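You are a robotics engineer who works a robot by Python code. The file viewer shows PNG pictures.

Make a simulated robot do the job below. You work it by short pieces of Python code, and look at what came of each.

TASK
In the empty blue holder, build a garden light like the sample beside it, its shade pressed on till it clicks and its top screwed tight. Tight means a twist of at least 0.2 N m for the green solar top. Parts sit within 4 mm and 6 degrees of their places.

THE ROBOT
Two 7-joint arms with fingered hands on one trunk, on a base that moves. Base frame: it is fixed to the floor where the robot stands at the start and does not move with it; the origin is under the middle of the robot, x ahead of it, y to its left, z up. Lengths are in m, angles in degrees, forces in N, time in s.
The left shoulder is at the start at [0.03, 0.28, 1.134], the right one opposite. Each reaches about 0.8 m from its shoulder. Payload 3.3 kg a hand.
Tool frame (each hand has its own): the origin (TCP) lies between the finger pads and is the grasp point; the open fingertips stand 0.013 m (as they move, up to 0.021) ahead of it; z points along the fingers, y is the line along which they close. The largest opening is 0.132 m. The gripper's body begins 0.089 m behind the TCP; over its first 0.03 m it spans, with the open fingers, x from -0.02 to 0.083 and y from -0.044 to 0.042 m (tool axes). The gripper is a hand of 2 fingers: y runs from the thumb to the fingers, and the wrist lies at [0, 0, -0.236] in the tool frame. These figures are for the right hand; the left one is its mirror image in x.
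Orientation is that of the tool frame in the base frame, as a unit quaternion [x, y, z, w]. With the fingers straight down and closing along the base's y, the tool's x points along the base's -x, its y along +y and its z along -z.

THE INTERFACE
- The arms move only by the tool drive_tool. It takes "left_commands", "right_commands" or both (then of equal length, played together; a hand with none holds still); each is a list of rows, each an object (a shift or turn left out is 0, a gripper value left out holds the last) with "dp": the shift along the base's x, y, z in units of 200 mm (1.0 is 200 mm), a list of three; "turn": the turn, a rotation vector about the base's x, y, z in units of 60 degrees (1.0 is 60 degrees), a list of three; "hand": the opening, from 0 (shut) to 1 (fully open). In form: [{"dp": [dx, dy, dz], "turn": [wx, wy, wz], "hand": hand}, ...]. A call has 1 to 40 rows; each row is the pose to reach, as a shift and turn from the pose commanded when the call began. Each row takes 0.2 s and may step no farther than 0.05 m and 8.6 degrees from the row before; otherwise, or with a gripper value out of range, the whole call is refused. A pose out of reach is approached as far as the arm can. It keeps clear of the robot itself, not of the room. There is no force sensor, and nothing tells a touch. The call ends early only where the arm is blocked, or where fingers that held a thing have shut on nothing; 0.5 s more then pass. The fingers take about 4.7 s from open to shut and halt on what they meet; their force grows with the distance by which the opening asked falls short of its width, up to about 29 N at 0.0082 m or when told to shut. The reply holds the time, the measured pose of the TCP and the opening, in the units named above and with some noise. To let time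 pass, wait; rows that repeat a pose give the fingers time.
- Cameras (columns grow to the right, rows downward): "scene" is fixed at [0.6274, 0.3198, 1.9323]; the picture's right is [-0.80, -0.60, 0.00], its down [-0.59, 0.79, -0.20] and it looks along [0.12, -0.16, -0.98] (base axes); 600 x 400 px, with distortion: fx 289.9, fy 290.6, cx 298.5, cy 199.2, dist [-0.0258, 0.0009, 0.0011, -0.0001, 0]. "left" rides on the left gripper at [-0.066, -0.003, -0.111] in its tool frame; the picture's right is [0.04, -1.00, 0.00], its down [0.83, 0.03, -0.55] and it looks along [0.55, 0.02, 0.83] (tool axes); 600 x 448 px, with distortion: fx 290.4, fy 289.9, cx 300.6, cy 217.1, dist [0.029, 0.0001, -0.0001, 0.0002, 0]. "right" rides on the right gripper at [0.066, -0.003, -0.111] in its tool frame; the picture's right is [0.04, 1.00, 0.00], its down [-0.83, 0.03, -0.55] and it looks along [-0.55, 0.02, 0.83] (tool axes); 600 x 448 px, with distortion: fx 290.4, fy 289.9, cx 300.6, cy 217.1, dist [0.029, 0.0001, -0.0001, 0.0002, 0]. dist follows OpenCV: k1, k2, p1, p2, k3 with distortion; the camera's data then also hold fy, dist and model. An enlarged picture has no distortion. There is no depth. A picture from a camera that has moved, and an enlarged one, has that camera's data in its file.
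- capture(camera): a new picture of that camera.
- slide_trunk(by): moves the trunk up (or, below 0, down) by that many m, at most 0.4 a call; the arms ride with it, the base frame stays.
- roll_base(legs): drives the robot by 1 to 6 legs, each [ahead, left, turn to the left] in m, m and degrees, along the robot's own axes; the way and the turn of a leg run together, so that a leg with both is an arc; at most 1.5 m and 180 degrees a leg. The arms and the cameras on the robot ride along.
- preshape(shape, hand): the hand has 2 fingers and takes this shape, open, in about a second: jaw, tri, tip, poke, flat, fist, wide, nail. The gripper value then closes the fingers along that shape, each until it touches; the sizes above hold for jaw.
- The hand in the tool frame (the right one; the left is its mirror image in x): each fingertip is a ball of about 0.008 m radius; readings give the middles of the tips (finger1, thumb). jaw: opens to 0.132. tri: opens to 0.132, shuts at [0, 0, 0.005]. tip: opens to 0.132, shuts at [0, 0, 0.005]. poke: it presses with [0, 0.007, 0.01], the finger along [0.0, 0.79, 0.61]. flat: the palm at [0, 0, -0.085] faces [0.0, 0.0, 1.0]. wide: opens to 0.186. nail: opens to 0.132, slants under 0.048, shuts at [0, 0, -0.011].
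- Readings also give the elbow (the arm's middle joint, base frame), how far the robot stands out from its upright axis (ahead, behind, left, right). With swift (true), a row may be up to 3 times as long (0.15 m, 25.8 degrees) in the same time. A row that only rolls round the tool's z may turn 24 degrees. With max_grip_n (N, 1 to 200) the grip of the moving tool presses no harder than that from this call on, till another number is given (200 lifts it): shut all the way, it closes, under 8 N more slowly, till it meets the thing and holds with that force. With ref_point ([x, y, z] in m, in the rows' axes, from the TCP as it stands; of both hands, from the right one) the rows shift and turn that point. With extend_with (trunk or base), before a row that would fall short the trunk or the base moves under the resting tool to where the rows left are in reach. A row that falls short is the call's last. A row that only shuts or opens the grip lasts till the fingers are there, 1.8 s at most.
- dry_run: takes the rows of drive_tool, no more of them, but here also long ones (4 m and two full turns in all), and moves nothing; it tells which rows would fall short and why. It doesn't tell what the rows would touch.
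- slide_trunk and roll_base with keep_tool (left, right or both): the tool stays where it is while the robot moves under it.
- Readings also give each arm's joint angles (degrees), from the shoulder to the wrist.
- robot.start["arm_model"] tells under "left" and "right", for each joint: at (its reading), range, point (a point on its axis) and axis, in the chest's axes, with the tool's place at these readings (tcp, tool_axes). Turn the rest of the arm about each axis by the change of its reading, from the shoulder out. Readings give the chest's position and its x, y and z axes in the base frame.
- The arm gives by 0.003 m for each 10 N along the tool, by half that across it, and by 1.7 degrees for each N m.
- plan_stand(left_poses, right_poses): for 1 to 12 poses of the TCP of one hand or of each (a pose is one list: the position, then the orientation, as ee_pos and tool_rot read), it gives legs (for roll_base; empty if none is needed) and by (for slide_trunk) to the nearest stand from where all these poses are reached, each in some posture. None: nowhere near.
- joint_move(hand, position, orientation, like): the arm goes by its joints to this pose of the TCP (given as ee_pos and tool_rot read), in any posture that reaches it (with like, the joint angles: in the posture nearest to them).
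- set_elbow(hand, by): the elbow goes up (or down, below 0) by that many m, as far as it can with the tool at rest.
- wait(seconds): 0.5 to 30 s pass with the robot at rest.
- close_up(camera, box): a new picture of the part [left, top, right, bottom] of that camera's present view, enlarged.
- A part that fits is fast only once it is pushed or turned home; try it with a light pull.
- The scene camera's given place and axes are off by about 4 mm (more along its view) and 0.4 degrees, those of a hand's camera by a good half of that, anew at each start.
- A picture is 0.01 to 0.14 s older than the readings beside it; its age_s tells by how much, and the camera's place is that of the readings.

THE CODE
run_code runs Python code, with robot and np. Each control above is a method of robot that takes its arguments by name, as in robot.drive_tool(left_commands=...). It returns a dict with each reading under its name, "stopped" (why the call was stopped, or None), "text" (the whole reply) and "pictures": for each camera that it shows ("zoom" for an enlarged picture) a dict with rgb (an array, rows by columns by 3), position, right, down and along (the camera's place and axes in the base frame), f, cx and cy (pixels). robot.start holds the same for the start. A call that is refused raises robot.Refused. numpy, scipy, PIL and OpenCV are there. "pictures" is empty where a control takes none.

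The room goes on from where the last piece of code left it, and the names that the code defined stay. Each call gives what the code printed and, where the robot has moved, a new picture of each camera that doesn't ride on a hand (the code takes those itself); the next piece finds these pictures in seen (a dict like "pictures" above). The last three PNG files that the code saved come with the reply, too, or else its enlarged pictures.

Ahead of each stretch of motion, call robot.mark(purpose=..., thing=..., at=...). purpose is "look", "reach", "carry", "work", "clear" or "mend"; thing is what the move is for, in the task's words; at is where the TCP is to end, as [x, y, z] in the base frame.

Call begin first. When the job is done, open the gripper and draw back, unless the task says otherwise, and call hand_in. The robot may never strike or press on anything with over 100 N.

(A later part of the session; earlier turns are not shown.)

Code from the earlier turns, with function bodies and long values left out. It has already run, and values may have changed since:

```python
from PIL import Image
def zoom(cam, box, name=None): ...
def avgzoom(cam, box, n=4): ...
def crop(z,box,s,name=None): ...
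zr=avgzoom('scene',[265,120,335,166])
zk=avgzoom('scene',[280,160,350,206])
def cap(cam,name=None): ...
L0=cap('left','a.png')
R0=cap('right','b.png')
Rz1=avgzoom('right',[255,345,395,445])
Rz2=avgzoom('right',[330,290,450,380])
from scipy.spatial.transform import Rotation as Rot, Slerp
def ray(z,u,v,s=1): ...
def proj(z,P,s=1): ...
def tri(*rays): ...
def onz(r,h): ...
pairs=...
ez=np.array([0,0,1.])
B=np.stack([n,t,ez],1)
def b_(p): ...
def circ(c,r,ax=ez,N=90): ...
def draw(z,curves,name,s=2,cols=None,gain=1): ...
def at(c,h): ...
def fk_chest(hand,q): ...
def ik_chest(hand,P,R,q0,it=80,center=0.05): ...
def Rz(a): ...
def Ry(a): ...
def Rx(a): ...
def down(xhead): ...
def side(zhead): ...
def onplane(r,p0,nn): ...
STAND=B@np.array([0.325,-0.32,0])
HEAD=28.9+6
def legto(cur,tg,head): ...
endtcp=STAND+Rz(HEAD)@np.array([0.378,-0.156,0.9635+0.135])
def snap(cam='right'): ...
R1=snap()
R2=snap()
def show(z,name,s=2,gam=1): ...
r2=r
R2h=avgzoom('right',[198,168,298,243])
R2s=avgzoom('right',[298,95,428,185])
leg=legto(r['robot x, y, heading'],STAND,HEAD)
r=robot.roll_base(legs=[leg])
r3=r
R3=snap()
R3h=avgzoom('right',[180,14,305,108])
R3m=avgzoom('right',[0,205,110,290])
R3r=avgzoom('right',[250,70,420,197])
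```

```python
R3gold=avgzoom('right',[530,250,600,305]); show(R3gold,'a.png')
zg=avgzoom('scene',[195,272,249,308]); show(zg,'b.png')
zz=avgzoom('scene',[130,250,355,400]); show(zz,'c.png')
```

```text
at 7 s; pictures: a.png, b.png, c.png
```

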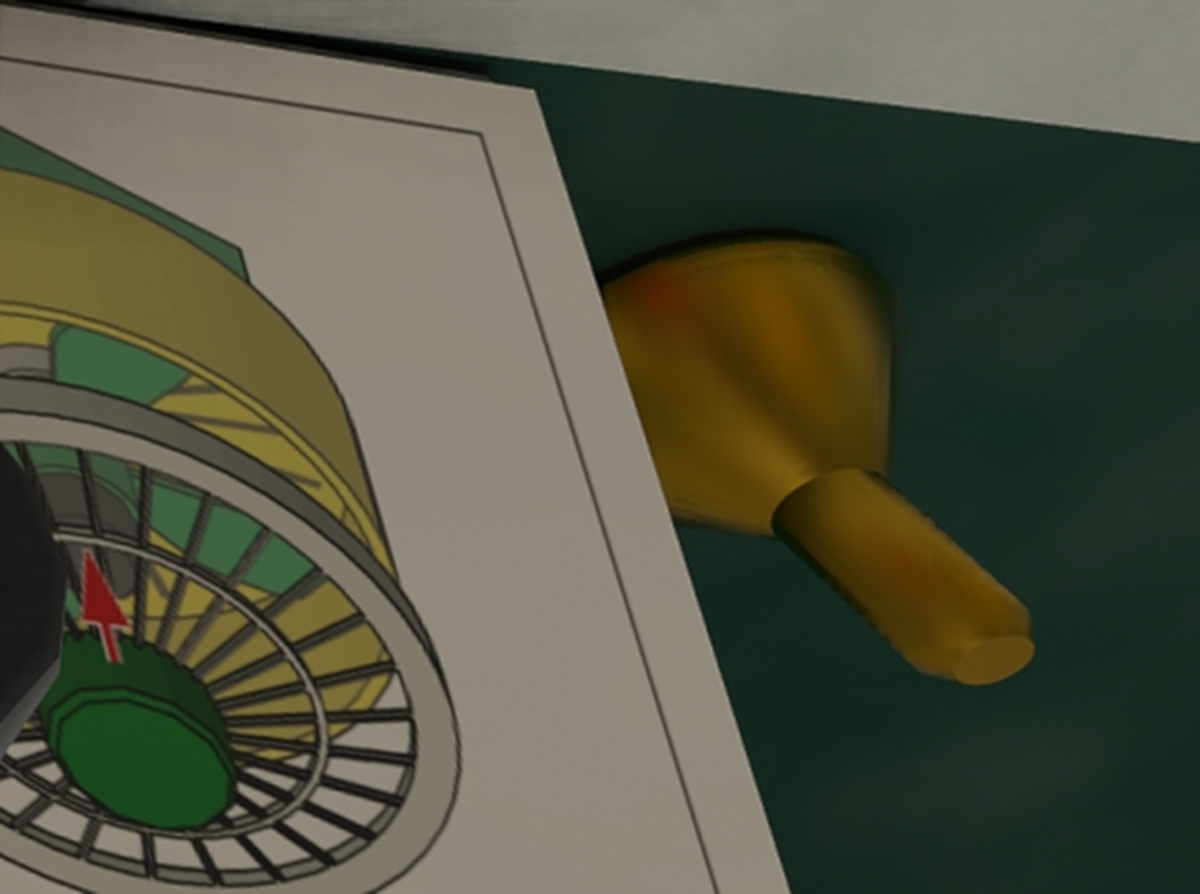

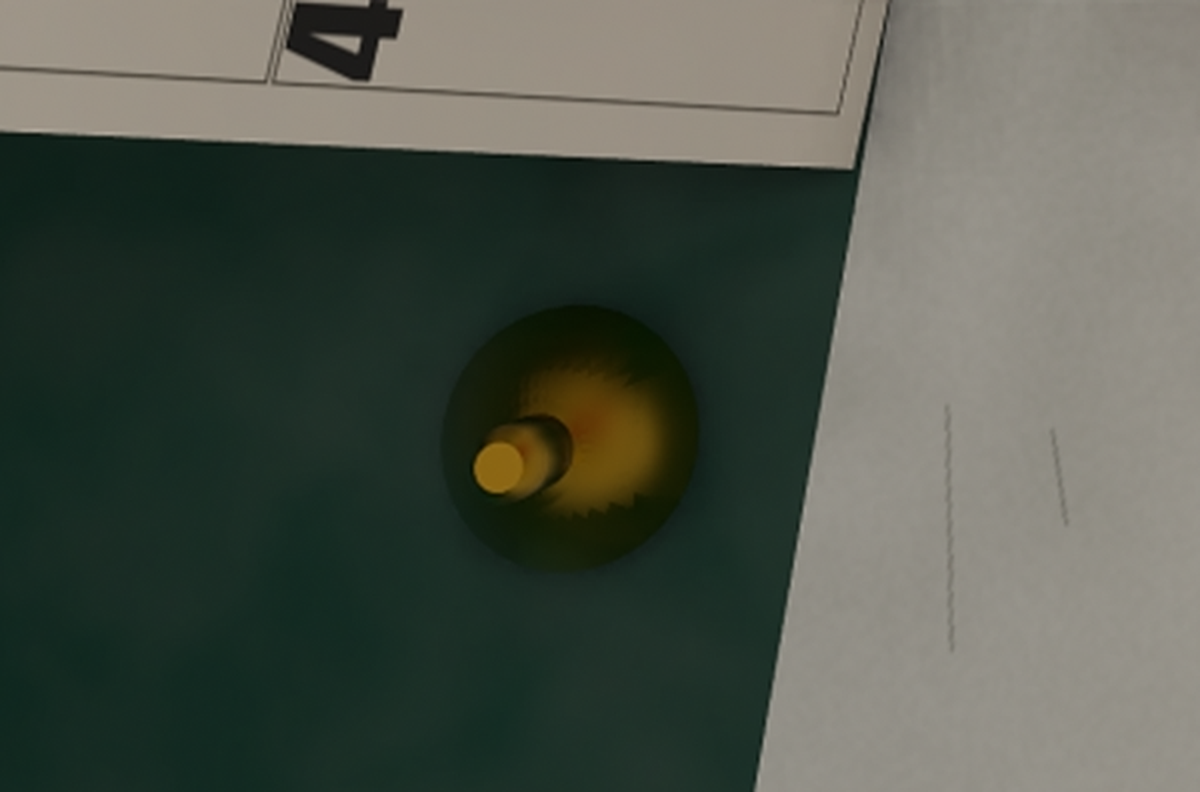

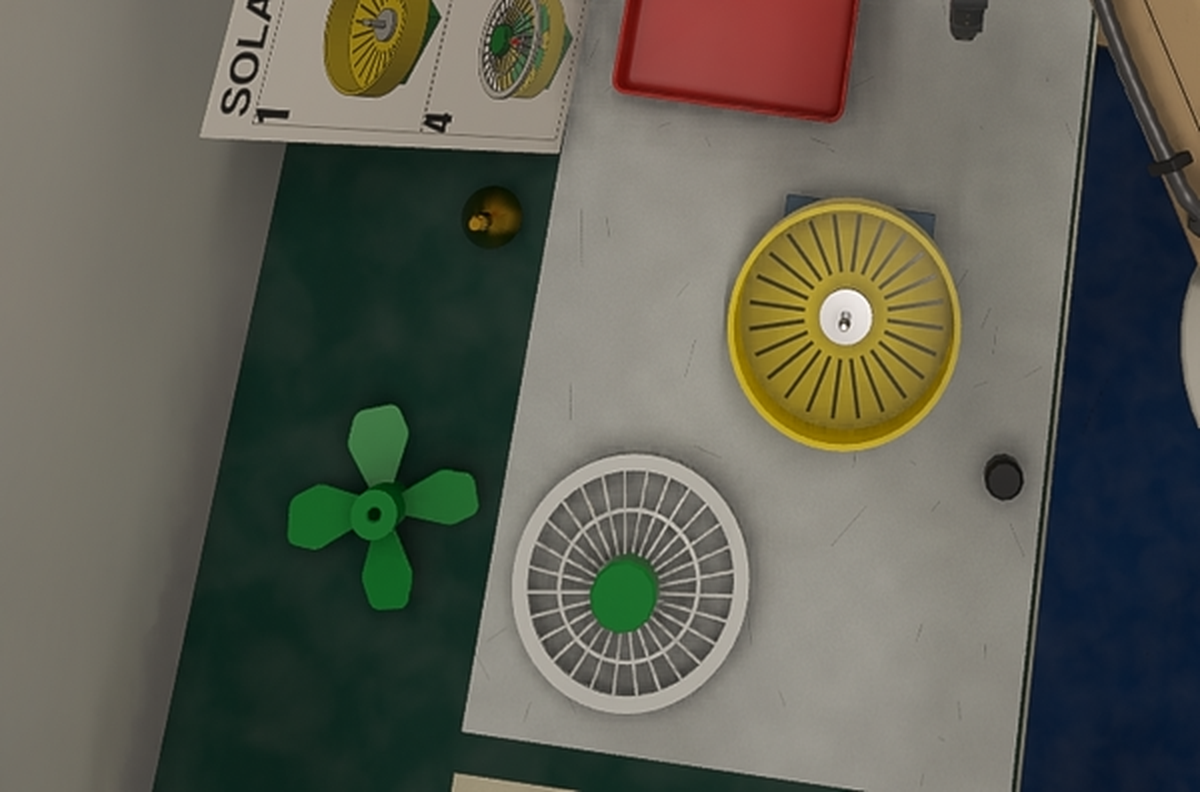

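```python
for z in (R0,R1,R2,R2h,R3,R3h,R3gold): print(z['position'],z['along'],z['right'],z['age_s'])
from scipy.optimize import least_squares
# nominal camera in tool frame
def camR(z): 
    M=np.stack([z['right'],z['down'],z['along']],1); U,_,V=np.linalg.svd(M); return U@V
RC=[]
for z,rr in ((R0,robot.start),(R2,r2),(R3,r3)):
    Rt=Rot.from_quat(rr['right_tool_rot']).as_matrix(); RC.append(Rt.T@camR(z)); print(Rt.T@(z['position']-rr['right_ee_pos'])); print(RC[-1].T)
def hmodel(p):
    cx,cy,zt,yaw,a,h=p; c=np.array([cx,cy,zt]); R=Rz(yaw); o={}
    for k,(i,j) in {'FL':(-1,1),'FR':(-1,-1),'BL':(1,1),'BR':(1,-1)}.items():
        o['t'+k]=c+R@[i*a,j*a,0]; o['h'+k]=c+R@[i*h,j*h,0]
    return o
obs=[(Rz1,{k:v[1] for k,v in pairs.items() if k[0] in 'th'}),
 (R2h,{'tFL':(740,422),'tFR':(266,457),'tBL':(812,805),'tBR':(371,837),'hFL':(608,572),'hFR':(459,583),'hBL':(635,691),'hBR':(489,701)}),
 (R3h,{'tFL':(757,277),'tFR':(219,187),'tBL':(725,828),'tBR':(237,753),'hFL':(569,450),'hFR':(404,424),'hBL':(565,624),'hBR':(405,599)})]
for k in obs[0][1]:
    print(k,*tri(*[ray(z,*o[k],2) for z,o in obs]))
print('refl',tri(ray(Rz1,971,748,2),ray(R3r,157,788,2)))
g=tri(ray(zg,498,467,2),ray(R3gold,994,660,2)); print(g,b_(g[0]))
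```

```text
[ 0.3131 -0.1593  1.0758] [ 0.5513  0.0224 -0.834 ] [-0.0421  0.9991 -0.0011] 0.101
[ 0.3129 -0.1586  1.2096] [ 0.5491  0.0217 -0.8355] [-0.0403  0.9992 -0.0004] 0.116
[ 0.6061 -0.1385  1.2103] [ 0.5032  0.2218 -0.8352] [-0.4028  0.9153  0.0004] 0.1
[ 0.6061 -0.1385  1.2103] [ 0.5032  0.2218 -0.8352] [-0.4028  0.9153  0.0004] 0.1
[ 0.7856 -0.077   1.2088] [ 0.4397  0.3312 -0.8349] [-0.6034  0.7974 -0.0014] 0.115
[ 0.7856 -0.077   1.2088] [ 0.4397  0.3312 -0.8349] [-0.6034  0.7974 -0.0014] 0.115
[ 0.7856 -0.077   1.2088] [ 0.4397  0.3312 -0.8349] [-0.6034  0.7974 -0.0014] 0.115
[ 0.0654 -0.0033 -0.1122]
[[ 0.0421  0.9991  0.0011]
 [-0.8321  0.0357 -0.5534]
 [-0.553   0.0224  0.8329]]
[ 0.0645 -0.0042 -0.1127]
[[ 0.0405  0.9992  0.    ]
 [-0.8335  0.0338 -0.5515]
 [-0.5511  0.0223  0.8342]]
[ 0.0645 -0.0022 -0.1097]
[[ 0.0428  0.9991  0.0002]
 [-0.8327  0.0358 -0.5526]
 [-0.5521  0.0235  0.8335]]
tFL [ 0.8281 -0.1053  0.8433] [0.0026, 0.001, 0.0029]
tFR [ 0.8568 -0.1576  0.8426] [0.0027, 0.0011, 0.003]
tBL [ 0.8799 -0.077   0.8435] [0.0028, 0.0009, 0.0031]
tBR [ 0.9086 -0.129   0.8433] [0.0027, 0.001, 0.0031]
hFL [ 0.8556 -0.1133  0.8436] [0.0026, 0.0009, 0.0029]
hFR [ 0.8648 -0.1299  0.8433] [0.0024, 0.0011, 0.0029]
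hBL [ 0.8718 -0.1044  0.8436] [0.0028, 0.0009, 0.003]
hBR [ 0.8809 -0.1211  0.8434] [0.0027, 0.0009, 0.0032]
refl (array([0.962 , 0.0013, 0.8299]), [0.0026, 0.0026])
(array([0.7936, 0.6021, 0.8218]), [0.003, 0.003]) [0.9858 0.1436 0.8218]
at 7 s; pictures: none, as the robot has not moved
```

```python
RCN=Rot.from_matrix(np.array(RC)).mean().as_matrix(); PCN=np.array([0.066,-0.003,-0.111])
def toolpose(z,hand='right'):
    Rt=camR(z)@(RCN if hand=='right' else RCNL).T; return z['position']-Rt@(PCN if hand=='right' else PCNL), Rt
PCNL=np.array([-0.066,-0.003,-0.111]); RCNL=Rot.from_quat(robot.start['left_tool_rot']).as_matrix().T@camR(L0)
# commanded poses (estimates)
CMD={}
pt,Rt=toolpose(R3)
CMD['right']=[(pt+np.array(r3['right_ee_pos']))/2, down(180+34.7)]
CMD['left']=[np.array(r3['left_ee_pos']), down(180+34.7)]
HND={'right':1.0,'left':1.0}
LOG=[]
from scipy.interpolate import CubicSpline, PchipInterpolator
def mkrows(hand,poses_,hands=None):
    P0,R0_=CMD[hand]; rows=[]
    for i,(P,R) in enumerate(poses_):
        row={'dp':((np.array(P)-P0)/0.2).tolist(),'turn':(Rot.from_matrix(R@R0_.T).as_rotvec(degrees=True)/60).tolist()}
        if hands is not None and hands[i] is not None: row['hand']=float(hands[i])
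        rows.append(row)
    return rows
def path(hand,wps,v=0.04,w=7.5,N=None,ease=True):
    P0,R0_=CMD[hand]; Ps=np.array([P0]+[np.array(a,float) for a,b in wps]); Rs=Rot.from_matrix([R0_]+[b for a,b in wps])
    d=[max(np.linalg.norm(Ps[i+1]-Ps[i])/v,np.degrees((Rs[i+1]*Rs[i].inv()).magnitude())/w,1e-3) for i in range(len(wps))]
    s=np.r_[0,np.cumsum(d)]; f=PchipInterpolator(s,Ps); sl=Slerp(s,Rs)
    ss=np.linspace(0,s[-1],400); PP=f(ss); RR=sl(ss)
    dd=np.maximum(np.linalg.norm(np.diff(PP,axis=0),axis=1)/v,np.degrees((RR[1:]*RR[:-1].inv()).magnitude())/w)+1e-9; c=np.r_[0,np.cumsum(dd)]
    if N is None: N=int(np.ceil(c[-1]+(1.3 if ease else 0)))
    wt=np.ones(N)
    if ease and N>=3: wt[0]=0.55; wt[-1]=0.35; wt[-2]=0.8
    u=np.interp(np.cumsum(wt)/wt.sum()*c[-1],c,ss); u[-1]=s[-1]
    return [(f(x),sl(x).as_matrix()) for x in u]
def rep(r,hand):
    P,R=CMD[hand]; Rm=Rot.from_quat(r[hand+'_tool_rot']).as_matrix()
    print('t',r['time_s'],'stopped',r['stopped'],'pos',r[hand+'_ee_pos'],'err mm',np.round((np.array(r[hand+'_ee_pos'])-P)*1000,1),'rot err',np.round(Rot.from_matrix(Rm@R.T).as_rotvec(degrees=True),2),'w',r[hand+'_gripper_width'],'tips',r[hand+'_fingertips'],'q',r[hand+'_joint angles'],'elbow',r[hand+'_elbow'],'chest',r['chest position'])
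def run(hand,ps,g=None,**kw):
    hands=None if g is None else (list(g) if np.ndim(g) else [g]*len(ps))
    r=robot.drive_tool(**{hand+'_commands':mkrows(hand,ps,hands)},**kw)
    if r['stopped']: print(r['text'])
    CMD[hand]=[np.array(ps[-1][0],float),ps[-1][1]]
    LOG.append((hand,CMD[hand][0].copy(),CMD[hand][1].copy(),{k:v for k,v in r.items() if k!='pictures'}))
    rep(r,hand); return r
def dry(hand,ps):
    r=robot.dry_run(**{hand+'_commands':mkrows(hand,ps)}); print(len(ps),'rows:',r['text']); return r
ZT=0.781
a=onz(ray(R2s,98,630,2),ZT+.009); b=onz(ray(R2s,1119,303,2),ZT+.0145); cc=onz(ray(R2s,752,450,2),ZT+.025)
print(a,b,cc,np.degrees(np.arctan2(*(a-b)[1::-1])),np.linalg.norm(a-b))
sh=np.degrees(np.arctan2(*(a-b)[1::-1])); u=(a-b)/np.linalg.norm(a-b)
G=at(cc,ZT+.0125)+u*0.042; RG=down(sh)@Ry(-20)
PRE=G+np.array([0,0,0.085])-u*0.0
ps=path('right',[(PRE,RG)]); print(G,b_(G)); dry('right',ps)
```

```text
[ 0.7584 -0.058   0.79  ] [0.6458 0.0613 0.7955] [0.6858 0.0183 0.806 ] -46.65233147112717 0.16415680108592987
[ 0.7146 -0.0122  0.7921] [ 0.6197 -0.356   0.7921]
15 rows: every row is in reach
right fingertips at the last pose, as now bent (base frame): [[0.659, -0.063, 0.874], [0.767, 0.038, 0.874]]
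at 7 s; pictures: scene
```

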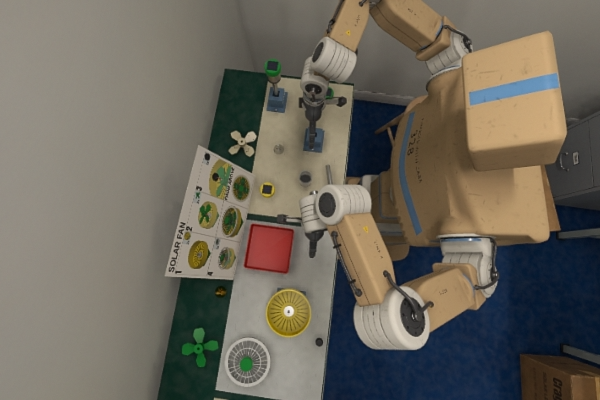

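```python
robot.mark(purpose="reach",thing="the stake of the garden light",at=G.tolist())
r4=run('right',ps,0.3)
R4=snap(); show(R4,'a.png'); print(toolpose(R4)[0])
def zbox(z,P,w):
    u,v=proj(z,P)[0]; h=w*0.747
    l=int(np.clip(u-w/2,0,600-w)); tp=int(np.clip(v-h/2,0,448-h)); return [l,tp,int(l+w),int(tp+h)]
HC=np.array([0.8683,-0.117,0.8434])
print(proj(R4,HC))
```

```text
t 10.9 stopped None pos [0.7134, -0.0126, 0.8778] err mm [-1.2 -0.4  0.7] rot err [ 0.21 -0.14 -0.06] w 0.0397 tips [[0.0003, 0.026, 0.0048], [0.0, -0.028, 0.0054]] q [92.8, 17.2, -120.3, 113.6, -41.6, -7.4, -8.3] elbow [0.886, -0.2332, 1.2639] chest [0.4446, -0.1231, 1.2672]
[ 0.7139 -0.0136  0.8796]
[[ -588127.405  -2528876.0553]]
at 11 s; pictures: scene, a.png
```

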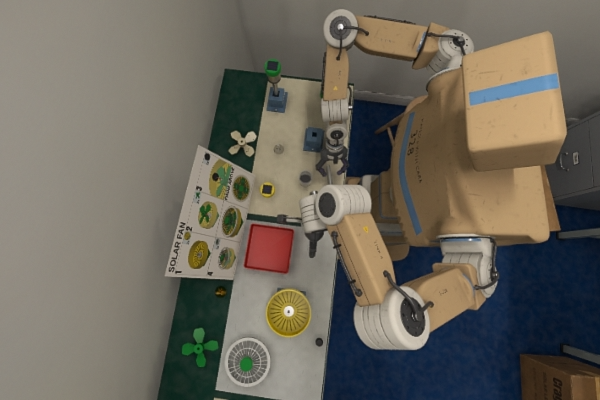

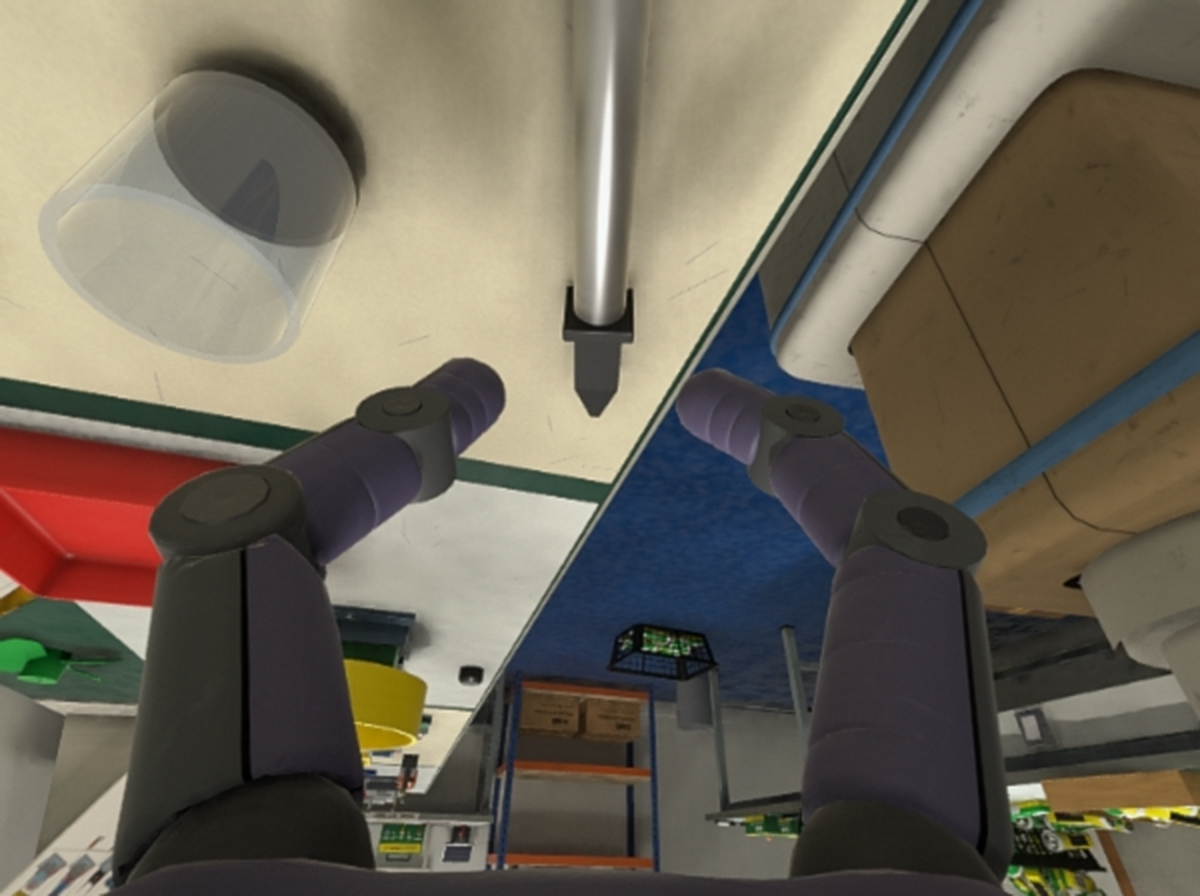

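```python
R4s=avgzoom('right',[190,90,410,254]); show(R4s,'a.png')
R4c=avgzoom('right',[0,15,230,187]); show(R4c,'b.png')
zh=avgzoom('scene',[295,125,375,190]); show(zh,'c.png')
```

```text
at 11 s; pictures: a.png, b.png, c.png
```

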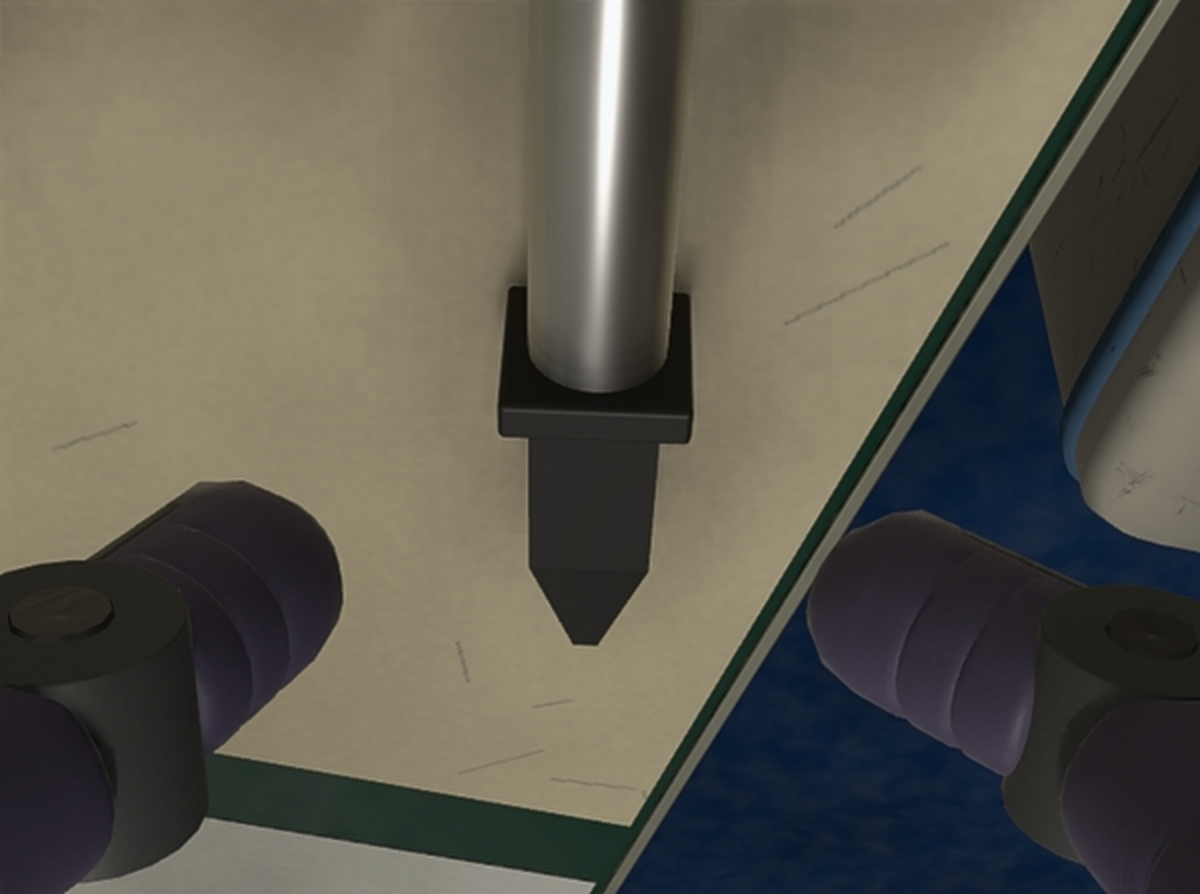

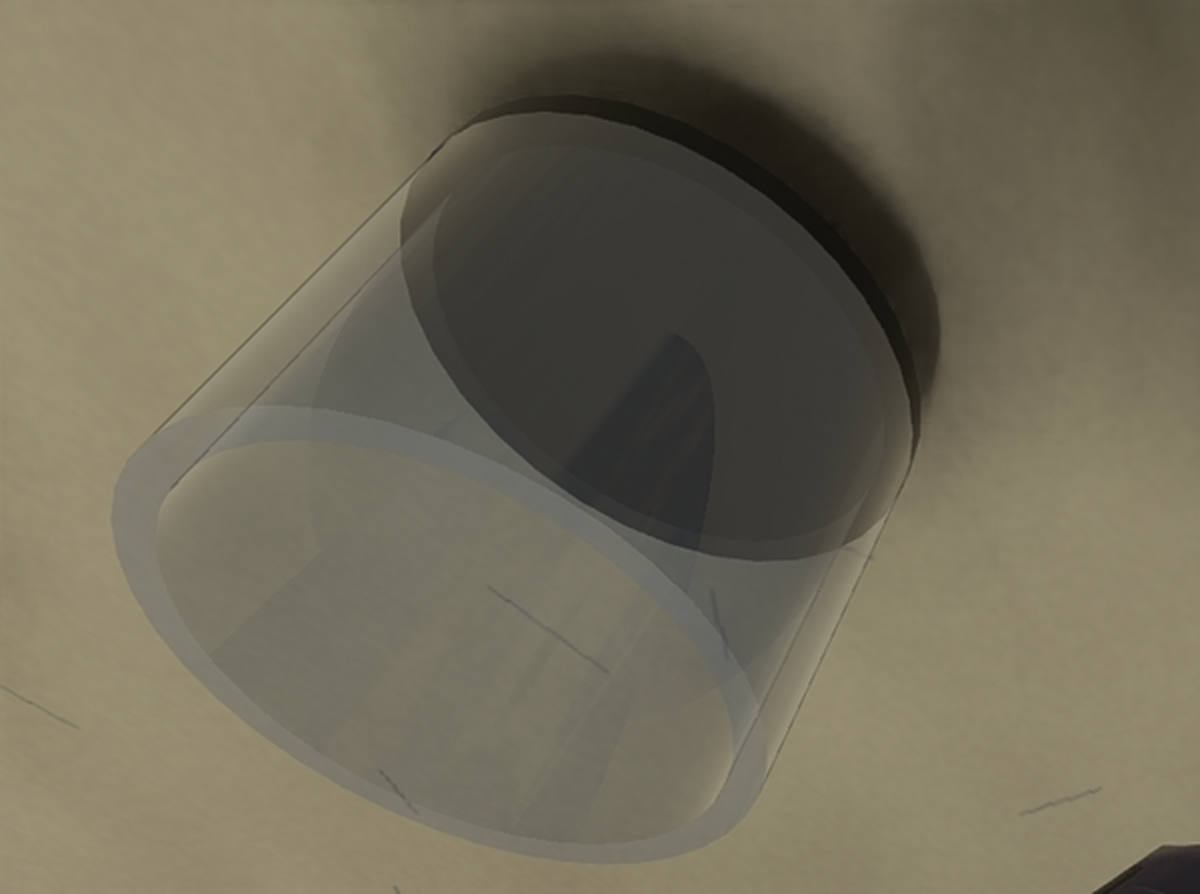

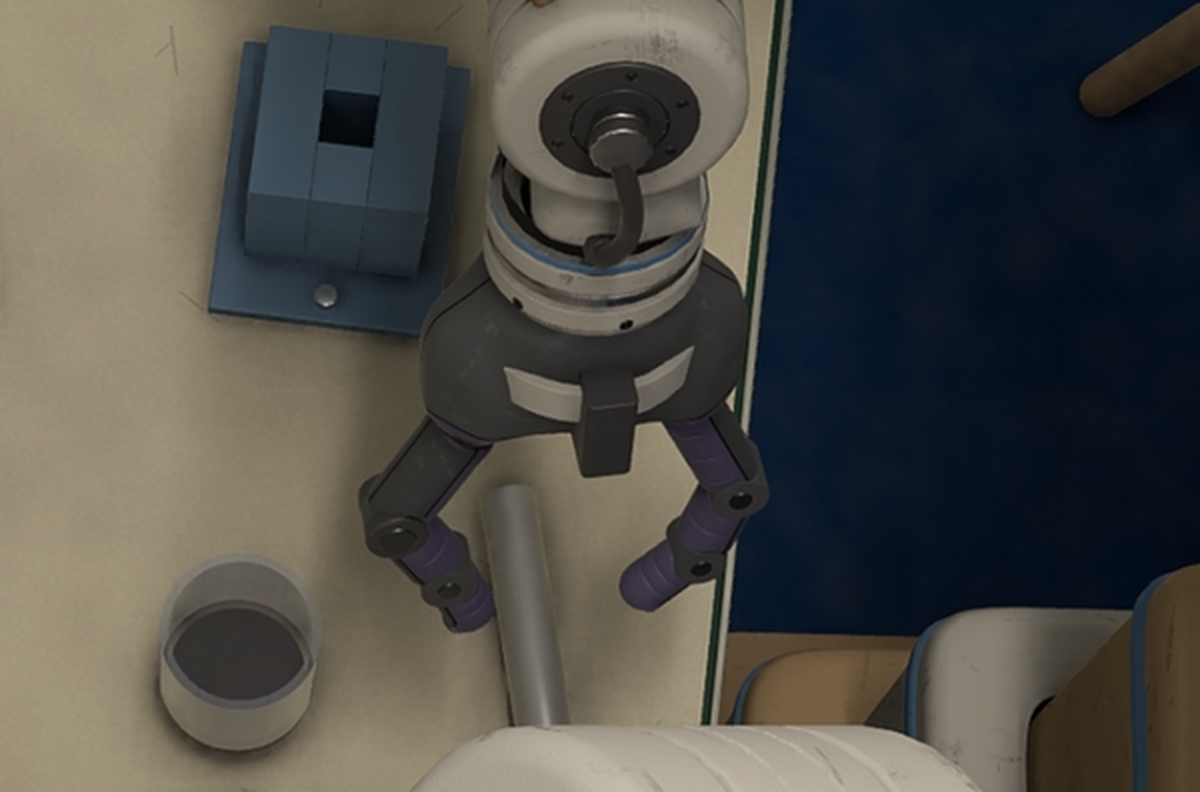

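```python
OBS=[] # (viewid, cam, z, name, (u,v), sigma px)
def add(vid,cam,z,d,sg=1.5):
    for k,uv in d.items(): OBS.append((vid,cam,z,k,uv,sg))
add(0,'right',Rz1,obs[0][1]); add(2,'right',R2h,obs[1][1]); add(3,'right',R3h,obs[2][1])
add('s','scene',zr,{k:v[0] for k,v in pairs.items() if k[0] in 'th'})
add('s','scene',zr,{'sG1':(663,536),'sG2':(610,495),'refl':(224,433),'bolt':(815,499)})
add('s','scene',zk,{'sA1':(1030,413),'sA2':(997,460),'sB1':(1064,459),'sB2':(989,531),'sC1':(595,683),'sC2':(538,718),'sD1':(474,521),'sD2':(438,511),'sE1':(375,560),'sE2':(370,614),'sF2':(291,638),'c1':(939,490),'c2':(942,508),'c3':(831,501),'c4':(834,520),'k1':(944,636),'k2':(868,646)})
add('s','scene',zg,{'gold':(498,467)}); add(3,'right',R3gold,{'gold':(994,660)})
add(0,'right',Rz1,{'refl':(971,748),'bolt':(642,294)}); add(0,'right',Rz2,{'sA1':(461,189),'sA2':(550,192),'sB1':(504,134),'sB2':(664,159),'c1':(728,364),'c2':(762,346),'c3':(813,445),'c4':(843,431),'k2':(1004,323)},2)
add(2,'right',R2s,{'sA1':(510,202),'sA2':(588,240),'sB1':(576,135),'sB2':(703,231),'sC1':(962,730),'sC2':(1015,792),'c1':(721,378),'c2':(753,369),'c3':(751,533),'c4':(786,523),'k1':(946,321),'k2':(969,431)},2)
add(2,'right',R2h,{'sG1':(1011,576),'sG2':(961,662),'bolt':(899,405)},2); add(3,'right',R3h,{'bolt':(874,525)},2)
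add(3,'right',R3r,{'sG1':(195,199),'sG2':(141,270),'sD1':(1062,130),'sD2':(1043,175),'sE2':(1150,266),'sF2':(1186,360),'refl':(157,788)},2)
add(4,'right',R4s,{'sA1':(920,167),'sA2':(835,227),'sB1':(948,243),'sB2':(785,324),'sC1':(137,423),'sC2':(52,449),'c1':(693,413),'c2':(691,443),'c3':(498,405),'c4':(499,436),'k1':(649,571),'k2':(530,567)},2)
add(4,'right',R4c,{'sE1':(488,586),'sE2':(609,673),'sF2':(79,728)},3)
TIPOBS=[('right',R4s,np.array([0.0003,0.0268,0.005]),(903,608)),('right',R4s,np.array([0,-0.028,0.005]),(247,585))]
CAL={'right':np.zeros(6),'left':np.zeros(6),'scene':np.zeros(6)}; VW={}
def corr(z,cam='right',vid=None,cal=None,vw=None):
    c=CAL[cam] if cal is None else cal
    if vw is None: vw=VW.get(vid,np.zeros(6))
    R=camR(z); p=z['position']+R@c[:3]+vw[:3]; R=Rot.from_rotvec(vw[3:]).as_matrix()@R@Rot.from_rotvec(c[3:]).as_matrix()
    o=dict(z); o.update(position=p,right=R[:,0],down=R[:,1],along=R[:,2]); return o
LM={}
def BA(verbose=True):
    global ZT
    names=sorted({o[3] for o in OBS if len({q[0] for q in OBS if q[3]==o[3]})>1}); vids=sorted({o[0] for o in OBS if o[0]!='s'},key=str)
    O=[o for o in OBS if o[3] in names]
    for k in names:
        if k not in LM: LM[k]=tri(*[ray(o[2],*o[4],2) for o in O if o[3]==k])[0]
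    groups={}
    for o in O: groups.setdefault(id(o[2]),[]).append(o)
    cams=['right','left','scene']
    def un(x):
        cal={c:x[6*i:6*i+6] for i,c in enumerate(cams)}; vw={v:x[19+6*i:25+6*i] for i,v in enumerate(vids)}; vw['s']=np.zeros(6)
        return cal,x[18],vw,dict(zip(names,x[19+6*len(vids):].reshape(-1,3)))
    def res(x,det=False):
        cal,zt,vw,lm=un(x); out=[];D=[]
        for g in groups.values():
            zc=corr(g[0][2],g[0][1],cal=cal[g[0][1]],vw=vw[g[0][0]])
            e=proj(zc,np.array([lm[o[3]] for o in g]),2)-np.array([o[4] for o in g]); out.append((e/np.array([o[5] for o in g])[:,None]).ravel())
            if det: D+=[(o[0],o[3],np.round(q,1)) for o,q in zip(g,e)]
        for cam,z,pt,uv in TIPOBS:
            P,R=toolpose(z,cam); e=proj(corr(z,cam,cal=cal[cam],vw=np.zeros(6)),P+R@pt,2)[0]-uv; out.append(e/[7,12])
            if det: D.append(('tip',cam,np.round(e,1)))
        for c in cams: out.append(cal[c]/(np.r_[.004,.004,.008,[np.radians(.4)]*3] if c=='scene' else np.r_[.0025,.0025,.004,[np.radians(.3)]*3]))
        for v in vids: out.append(vw[v]/np.r_[[.0008]*3,[np.radians(.08)]*3])
        out.append(np.array([(lm[k][2]-zt)/.0003 for k in names if k[0]=='s']))
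        zz=np.array([lm[k][2] for k in names if k[0] in 'th']); out.append((zz-zz.mean())/.0002)
        return D if det else np.concatenate(out)
    x0=np.concatenate([CAL[c] for c in cams]+[[ZT]]+[VW.get(v,np.zeros(6)) for v in vids]+[LM[k] for k in names])
    s=least_squares(res,x0,loss='soft_l1',f_scale=2,x_scale=1e-3,max_nfev=25)
    cal,ZT,vw,lm=un(s.x); CAL.update(cal); VW.update(vw); LM.update(lm)
    sd=np.sqrt(np.diag(np.linalg.inv(s.jac.T@s.jac)))
    print('cost',s.cost,len(s.fun),'ZT',ZT,'+-',sd[18])
    for i,c in enumerate(cams): print(c,np.round(cal[c][:3]*1e3,1),np.round(np.degrees(cal[c][3:]),2),'sd',np.round(sd[6*i:6*i+3]*1e3,1),np.round(np.degrees(sd[6*i+3:6*i+6]),2))
    for v in vids: print(v,np.round(vw[v][:3]*1e3,1),np.round(np.degrees(vw[v][3:]),2))
    print([d for d in res(s.x,True) if np.abs(d[2]).max()>4 or d[0]=='tip'])
BA()
for k in ('c1','c2','c3','c4','k1','k2','gold','refl'): print(k,LM[k])
HC=np.mean([LM[k] for k in LM if k[0] in 'th'],0); print(HC)
```

```text
cost 638.933448821453 275 ZT 0.7797430448401098 +- 0.001575713841387166
right [ 1.2 -1.1  0.1] [ 0.03  0.2  -0.2 ] sd [0.6 0.7 1.3] [0.1  0.16 0.14]
left [-0. -0. -0.] [-0.  0.  0.] sd [2.5 2.5 4. ] [0.3 0.3 0.3]
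scene [ 0.4 -3.6 -3. ] [0.13 0.02 0.16] sd [3.  3.2 3.2] [0.16 0.15 0.16]
0 [ 0.3  0.9 -0.4] [0.02 0.03 0.05]
2 [-0.7  0.3  0.6] [-0.03 -0.01  0.12]
3 [ 1.6 -0.5  1.6] [ 0.01 -0.08 -0.07]
4 [ 1.2  1.1 -2.9] [-0.06  0.03 -0.04]
[('s', 'sE1', array([-28.4,  -0.8])), (3, 'sF2', array([-3.6,  8.5])), (4, 'sC1', array([-4.6,  1.5])), (4, 'sC2', array([-4.7,  3.1])), (4, 'sE1', array([160.4,  -0.2])), (4, 'sE2', array([103.6,  -8.7])), (4, 'sF2', array([505.6, -10. ])), ('tip', 'right', array([ 2.5, -0. ])), ('tip', 'right', array([ 5.1, -0.2]))]
c1 [0.6752 0.0101 0.8049]
c2 [0.6717 0.0138 0.805 ]
c3 [0.6939 0.0274 0.8051]
c4 [0.6903 0.0311 0.8054]
k1 [0.6542 0.0374 0.8024]
k2 [0.667  0.0499 0.8026]
gold [0.7942 0.5963 0.8272]
refl [0.9635 0.0055 0.8271]
[ 0.8683 -0.1142  0.8413]
at 11 s; pictures: none, as the robot has not moved
```

```python
OBS[:]=[o for o in OBS if o[2] is not R4c]
for k in ('sE1','sE2','sF2'): LM.pop(k,None)
BA()
for k in ('c1','c2','c3','c4','k1','k2','gold','refl'): print(k,LM[k])
HC=np.mean([LM[k] for k in LM if k[0] in 'th'],0); print(HC)
print({k:proj(corr(R4c,'right',4),LM[k],2)[0].round() for k in ('sD1','sD2','sE2','sF2')})
cc=np.mean([LM[k] for k in ('c1','c2','c3','c4')],0)
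a,e=tri(ray(corr(R2s,'right',2),98,630,2),ray(corr(Rz2,'right',0),193,572,2),ray(corr(zk,'scene'),813,104,2)); print(a,e)
a=at(a,ZT+.009); c0=at(cc,ZT+.013); u=(a-c0)/np.linalg.norm(a-c0); print(np.linalg.norm(a-c0),u)
b=onz(ray(corr(R2s,'right',2),1119,303,2),ZT+.0155); print(b,(b-c0)@u)
def stake(c0,u,y,L=0.1025):
    y=y-u*(y@u); y/=np.linalg.norm(y); x=np.cross(y,u)
    def sq(s,h): return np.array([c0+u*s+h*(i*x+j*y) for i,j in [(1,1),(1,-1),(-1,-1),(-1,1),(1,1)]])
    return [sq(.0025,.013),sq(-.0025,.013),sq(-.0325,.009),sq(-.0605,.002),circ(c0+u*.0025,.009,u),circ(c0+u*.04,.009,u),circ(c0+u*L,.009,u)]
draw(corr(R4s,'right',4),stake(c0,u,np.cross(ez,u)),'a.png'); draw(corr(R2s,'right',2),stake(c0,u,np.cross(ez,u)),'b.png')
```

```text
cost 40.3239675836187 266 ZT 0.7807469905047059 +- 0.0013447963536732013
right [ 1.5 -0.9 -0.5] [ 0.14  0.21 -0.32] sd [0.6 0.7 1.2] [0.1  0.15 0.13]
left [-0. -0.  0.] [ 0. -0. -0.] sd [2.5 2.5 4. ] [0.3 0.3 0.3]
scene [ 1.1 -0.5  1.9] [0.28 0.13 0.06] sd [3.  2.9 2.8] [0.15 0.15 0.15]
0 [0.4 0.2 0.1] [ 0.01 -0.01  0.02]
2 [-1.   0.3  0.1] [-0.01  0.03  0.07]
3 [ 0.4 -0.4  0.3] [-0.   -0.03 -0.07]
4 [ 0.   0.  -0.4] [-0.01 -0.    0.01]
[('s', 'sF2', array([1. , 5.1])), (3, 'sF2', array([-17.9,   0.5])), ('tip', 'right', array([-2.6,  2.1])), ('tip', 'right', array([2.9, 0.7]))]
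c1 [0.6734 0.0092 0.8062]
c2 [0.6699 0.0128 0.8063]
c3 [0.6921 0.0266 0.8064]
c4 [0.6884 0.0302 0.8066]
k1 [0.6525 0.0363 0.8039]
k2 [0.6652 0.0489 0.804 ]
gold [0.7909 0.5924 0.827 ]
refl [0.9602 0.0049 0.8281]
[ 0.8658 -0.1144  0.8424]
{'sD1': array([874., 556.]), 'sD2': array([808., 534.]), 'sE2': array([730., 659.]), 'sF2': array([615., 682.])}
[ 0.7537 -0.056   0.79  ] [0.0003, 0.0007, 0.0009]
0.10508980808489786 [ 0.6927 -0.7202 -0.0381]
[0.6405 0.0618 0.7962] -0.05844375009360504
at 11 s; pictures: a.png, b.png
```

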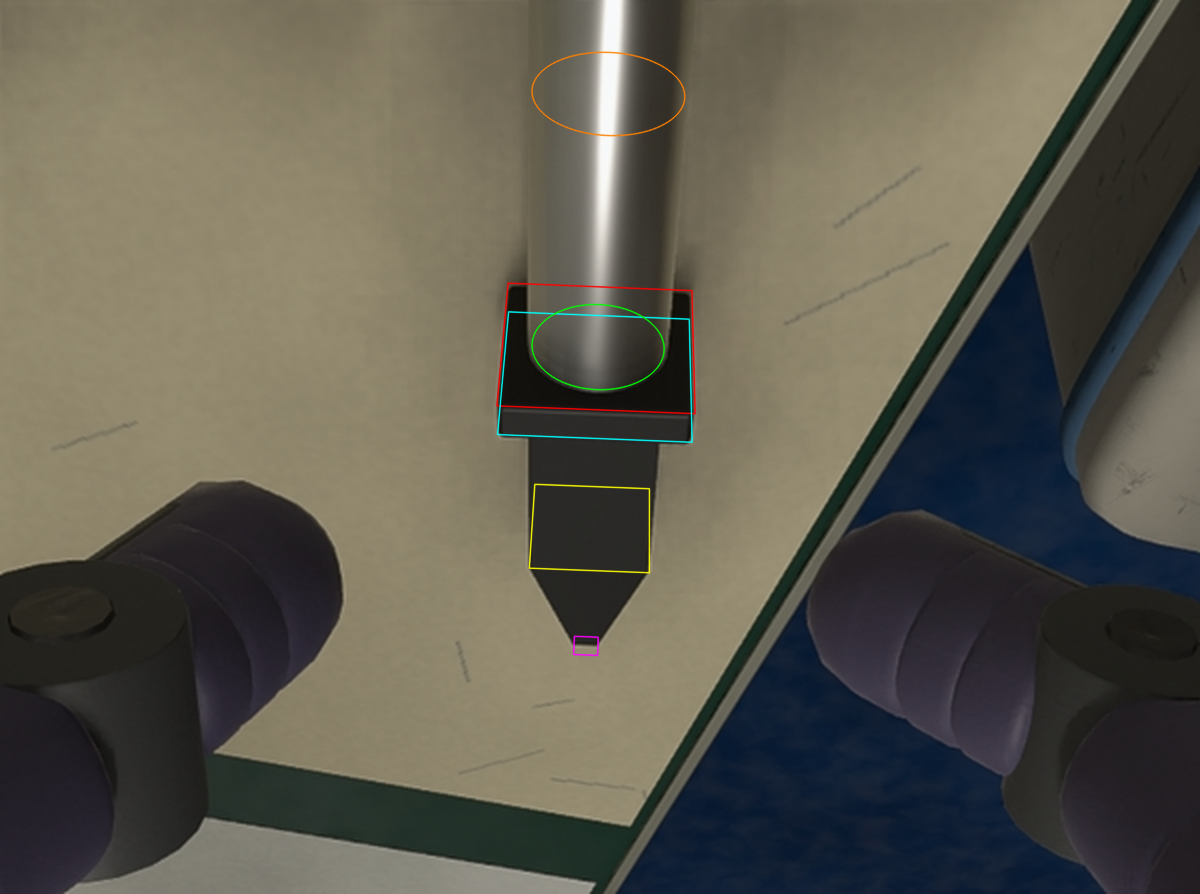

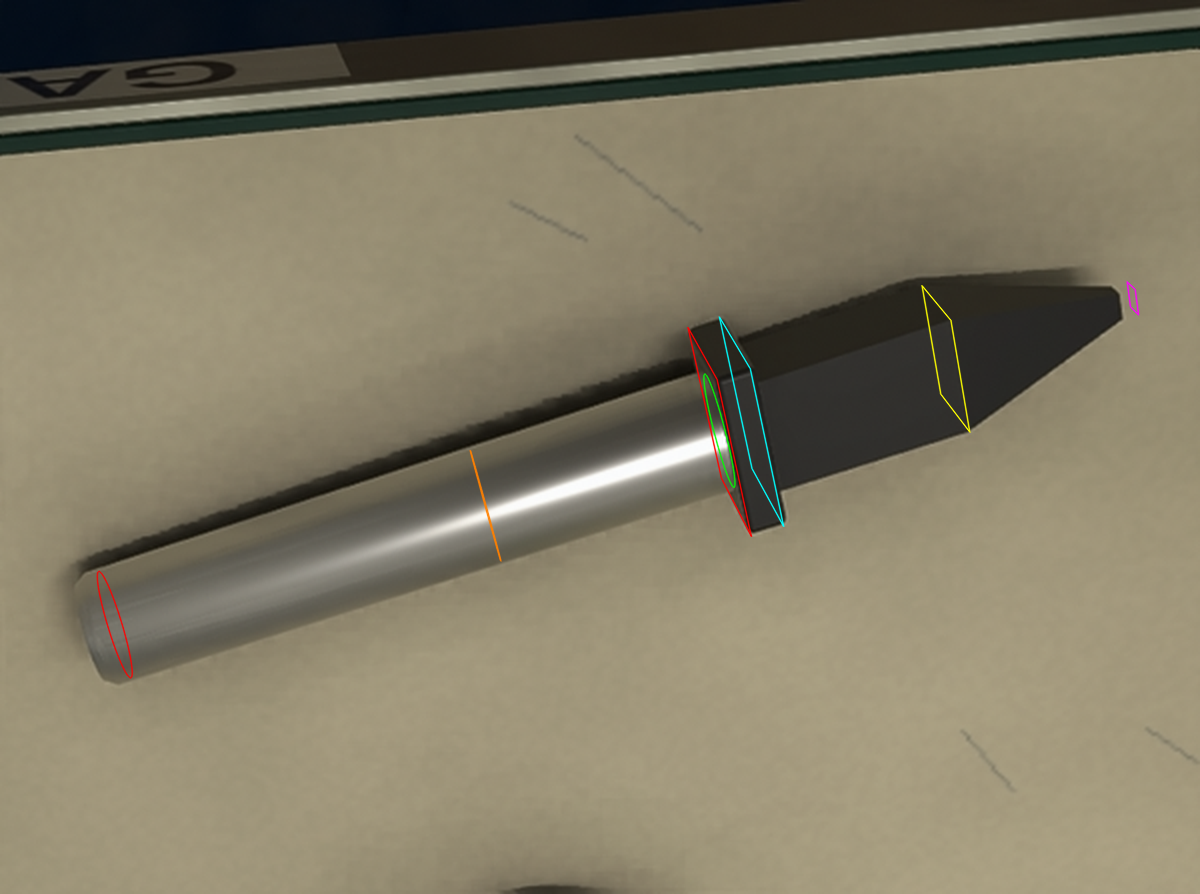

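```python
def stake(c0,u,y,L=0.106):
    y=y-u*(y@u); y/=np.linalg.norm(y); x=np.cross(y,u)
    def sq(s,h): return np.array([c0+u*s+h*(i*x+j*y) for i,j in [(1,1),(1,-1),(-1,-1),(-1,1),(1,1)]])
    return [sq(.0025,.0128),sq(-.0025,.0128),sq(-.032,.009),sq(-.058,.002),circ(c0+u*.0025,.0095,u),circ(c0+u*.04,.0095,u),circ(c0+u*(L-.002),.0095,u)]
CMD['right'][0]=toolpose(R4)[0]+VW[4][:3]
sh=np.degrees(np.arctan2(u[1],u[0])); RG=down(sh)@Ry(-20)
TIPC=np.array([0,-0.0005,0.005])
G=c0+u*0.035-np.array([0,0,0.0005])-RG@TIPC; print(G,sh)
robot.mark(purpose="reach",thing="the stake of the garden light",at=G.tolist())
ps=path('right',[(G,RG)],v=0.03)
r=run('right',ps,0.25)
R5=snap(); print(toolpose(R5)[0]); R5s=avgzoom('right',[170,90,430,284]); draw(corr(R5s),stake(c0,u,np.cross(ez,u)),'a.png'); show(R5,'b.png')
```

```text
[ 0.706  -0.0071  0.7966] -46.11358092192365
t 12.3 stopped None pos [0.7071, -0.007, 0.795] err mm [ 1.1  0.1 -1.6] rot err [-0.08  0.06  0.09] w 0.0315 tips [[0.0, 0.0237, 0.0048], [-0.0003, -0.0253, 0.005]] q [80.1, 12.8, -124.3, 99.7, -35.5, -10.3, -18.7] elbow [0.8702, -0.2223, 1.1987] chest [0.4446, -0.1231, 1.2672]
[ 0.7068 -0.0079  0.7959]
at 12 s; pictures: scene, a.png, b.png
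```

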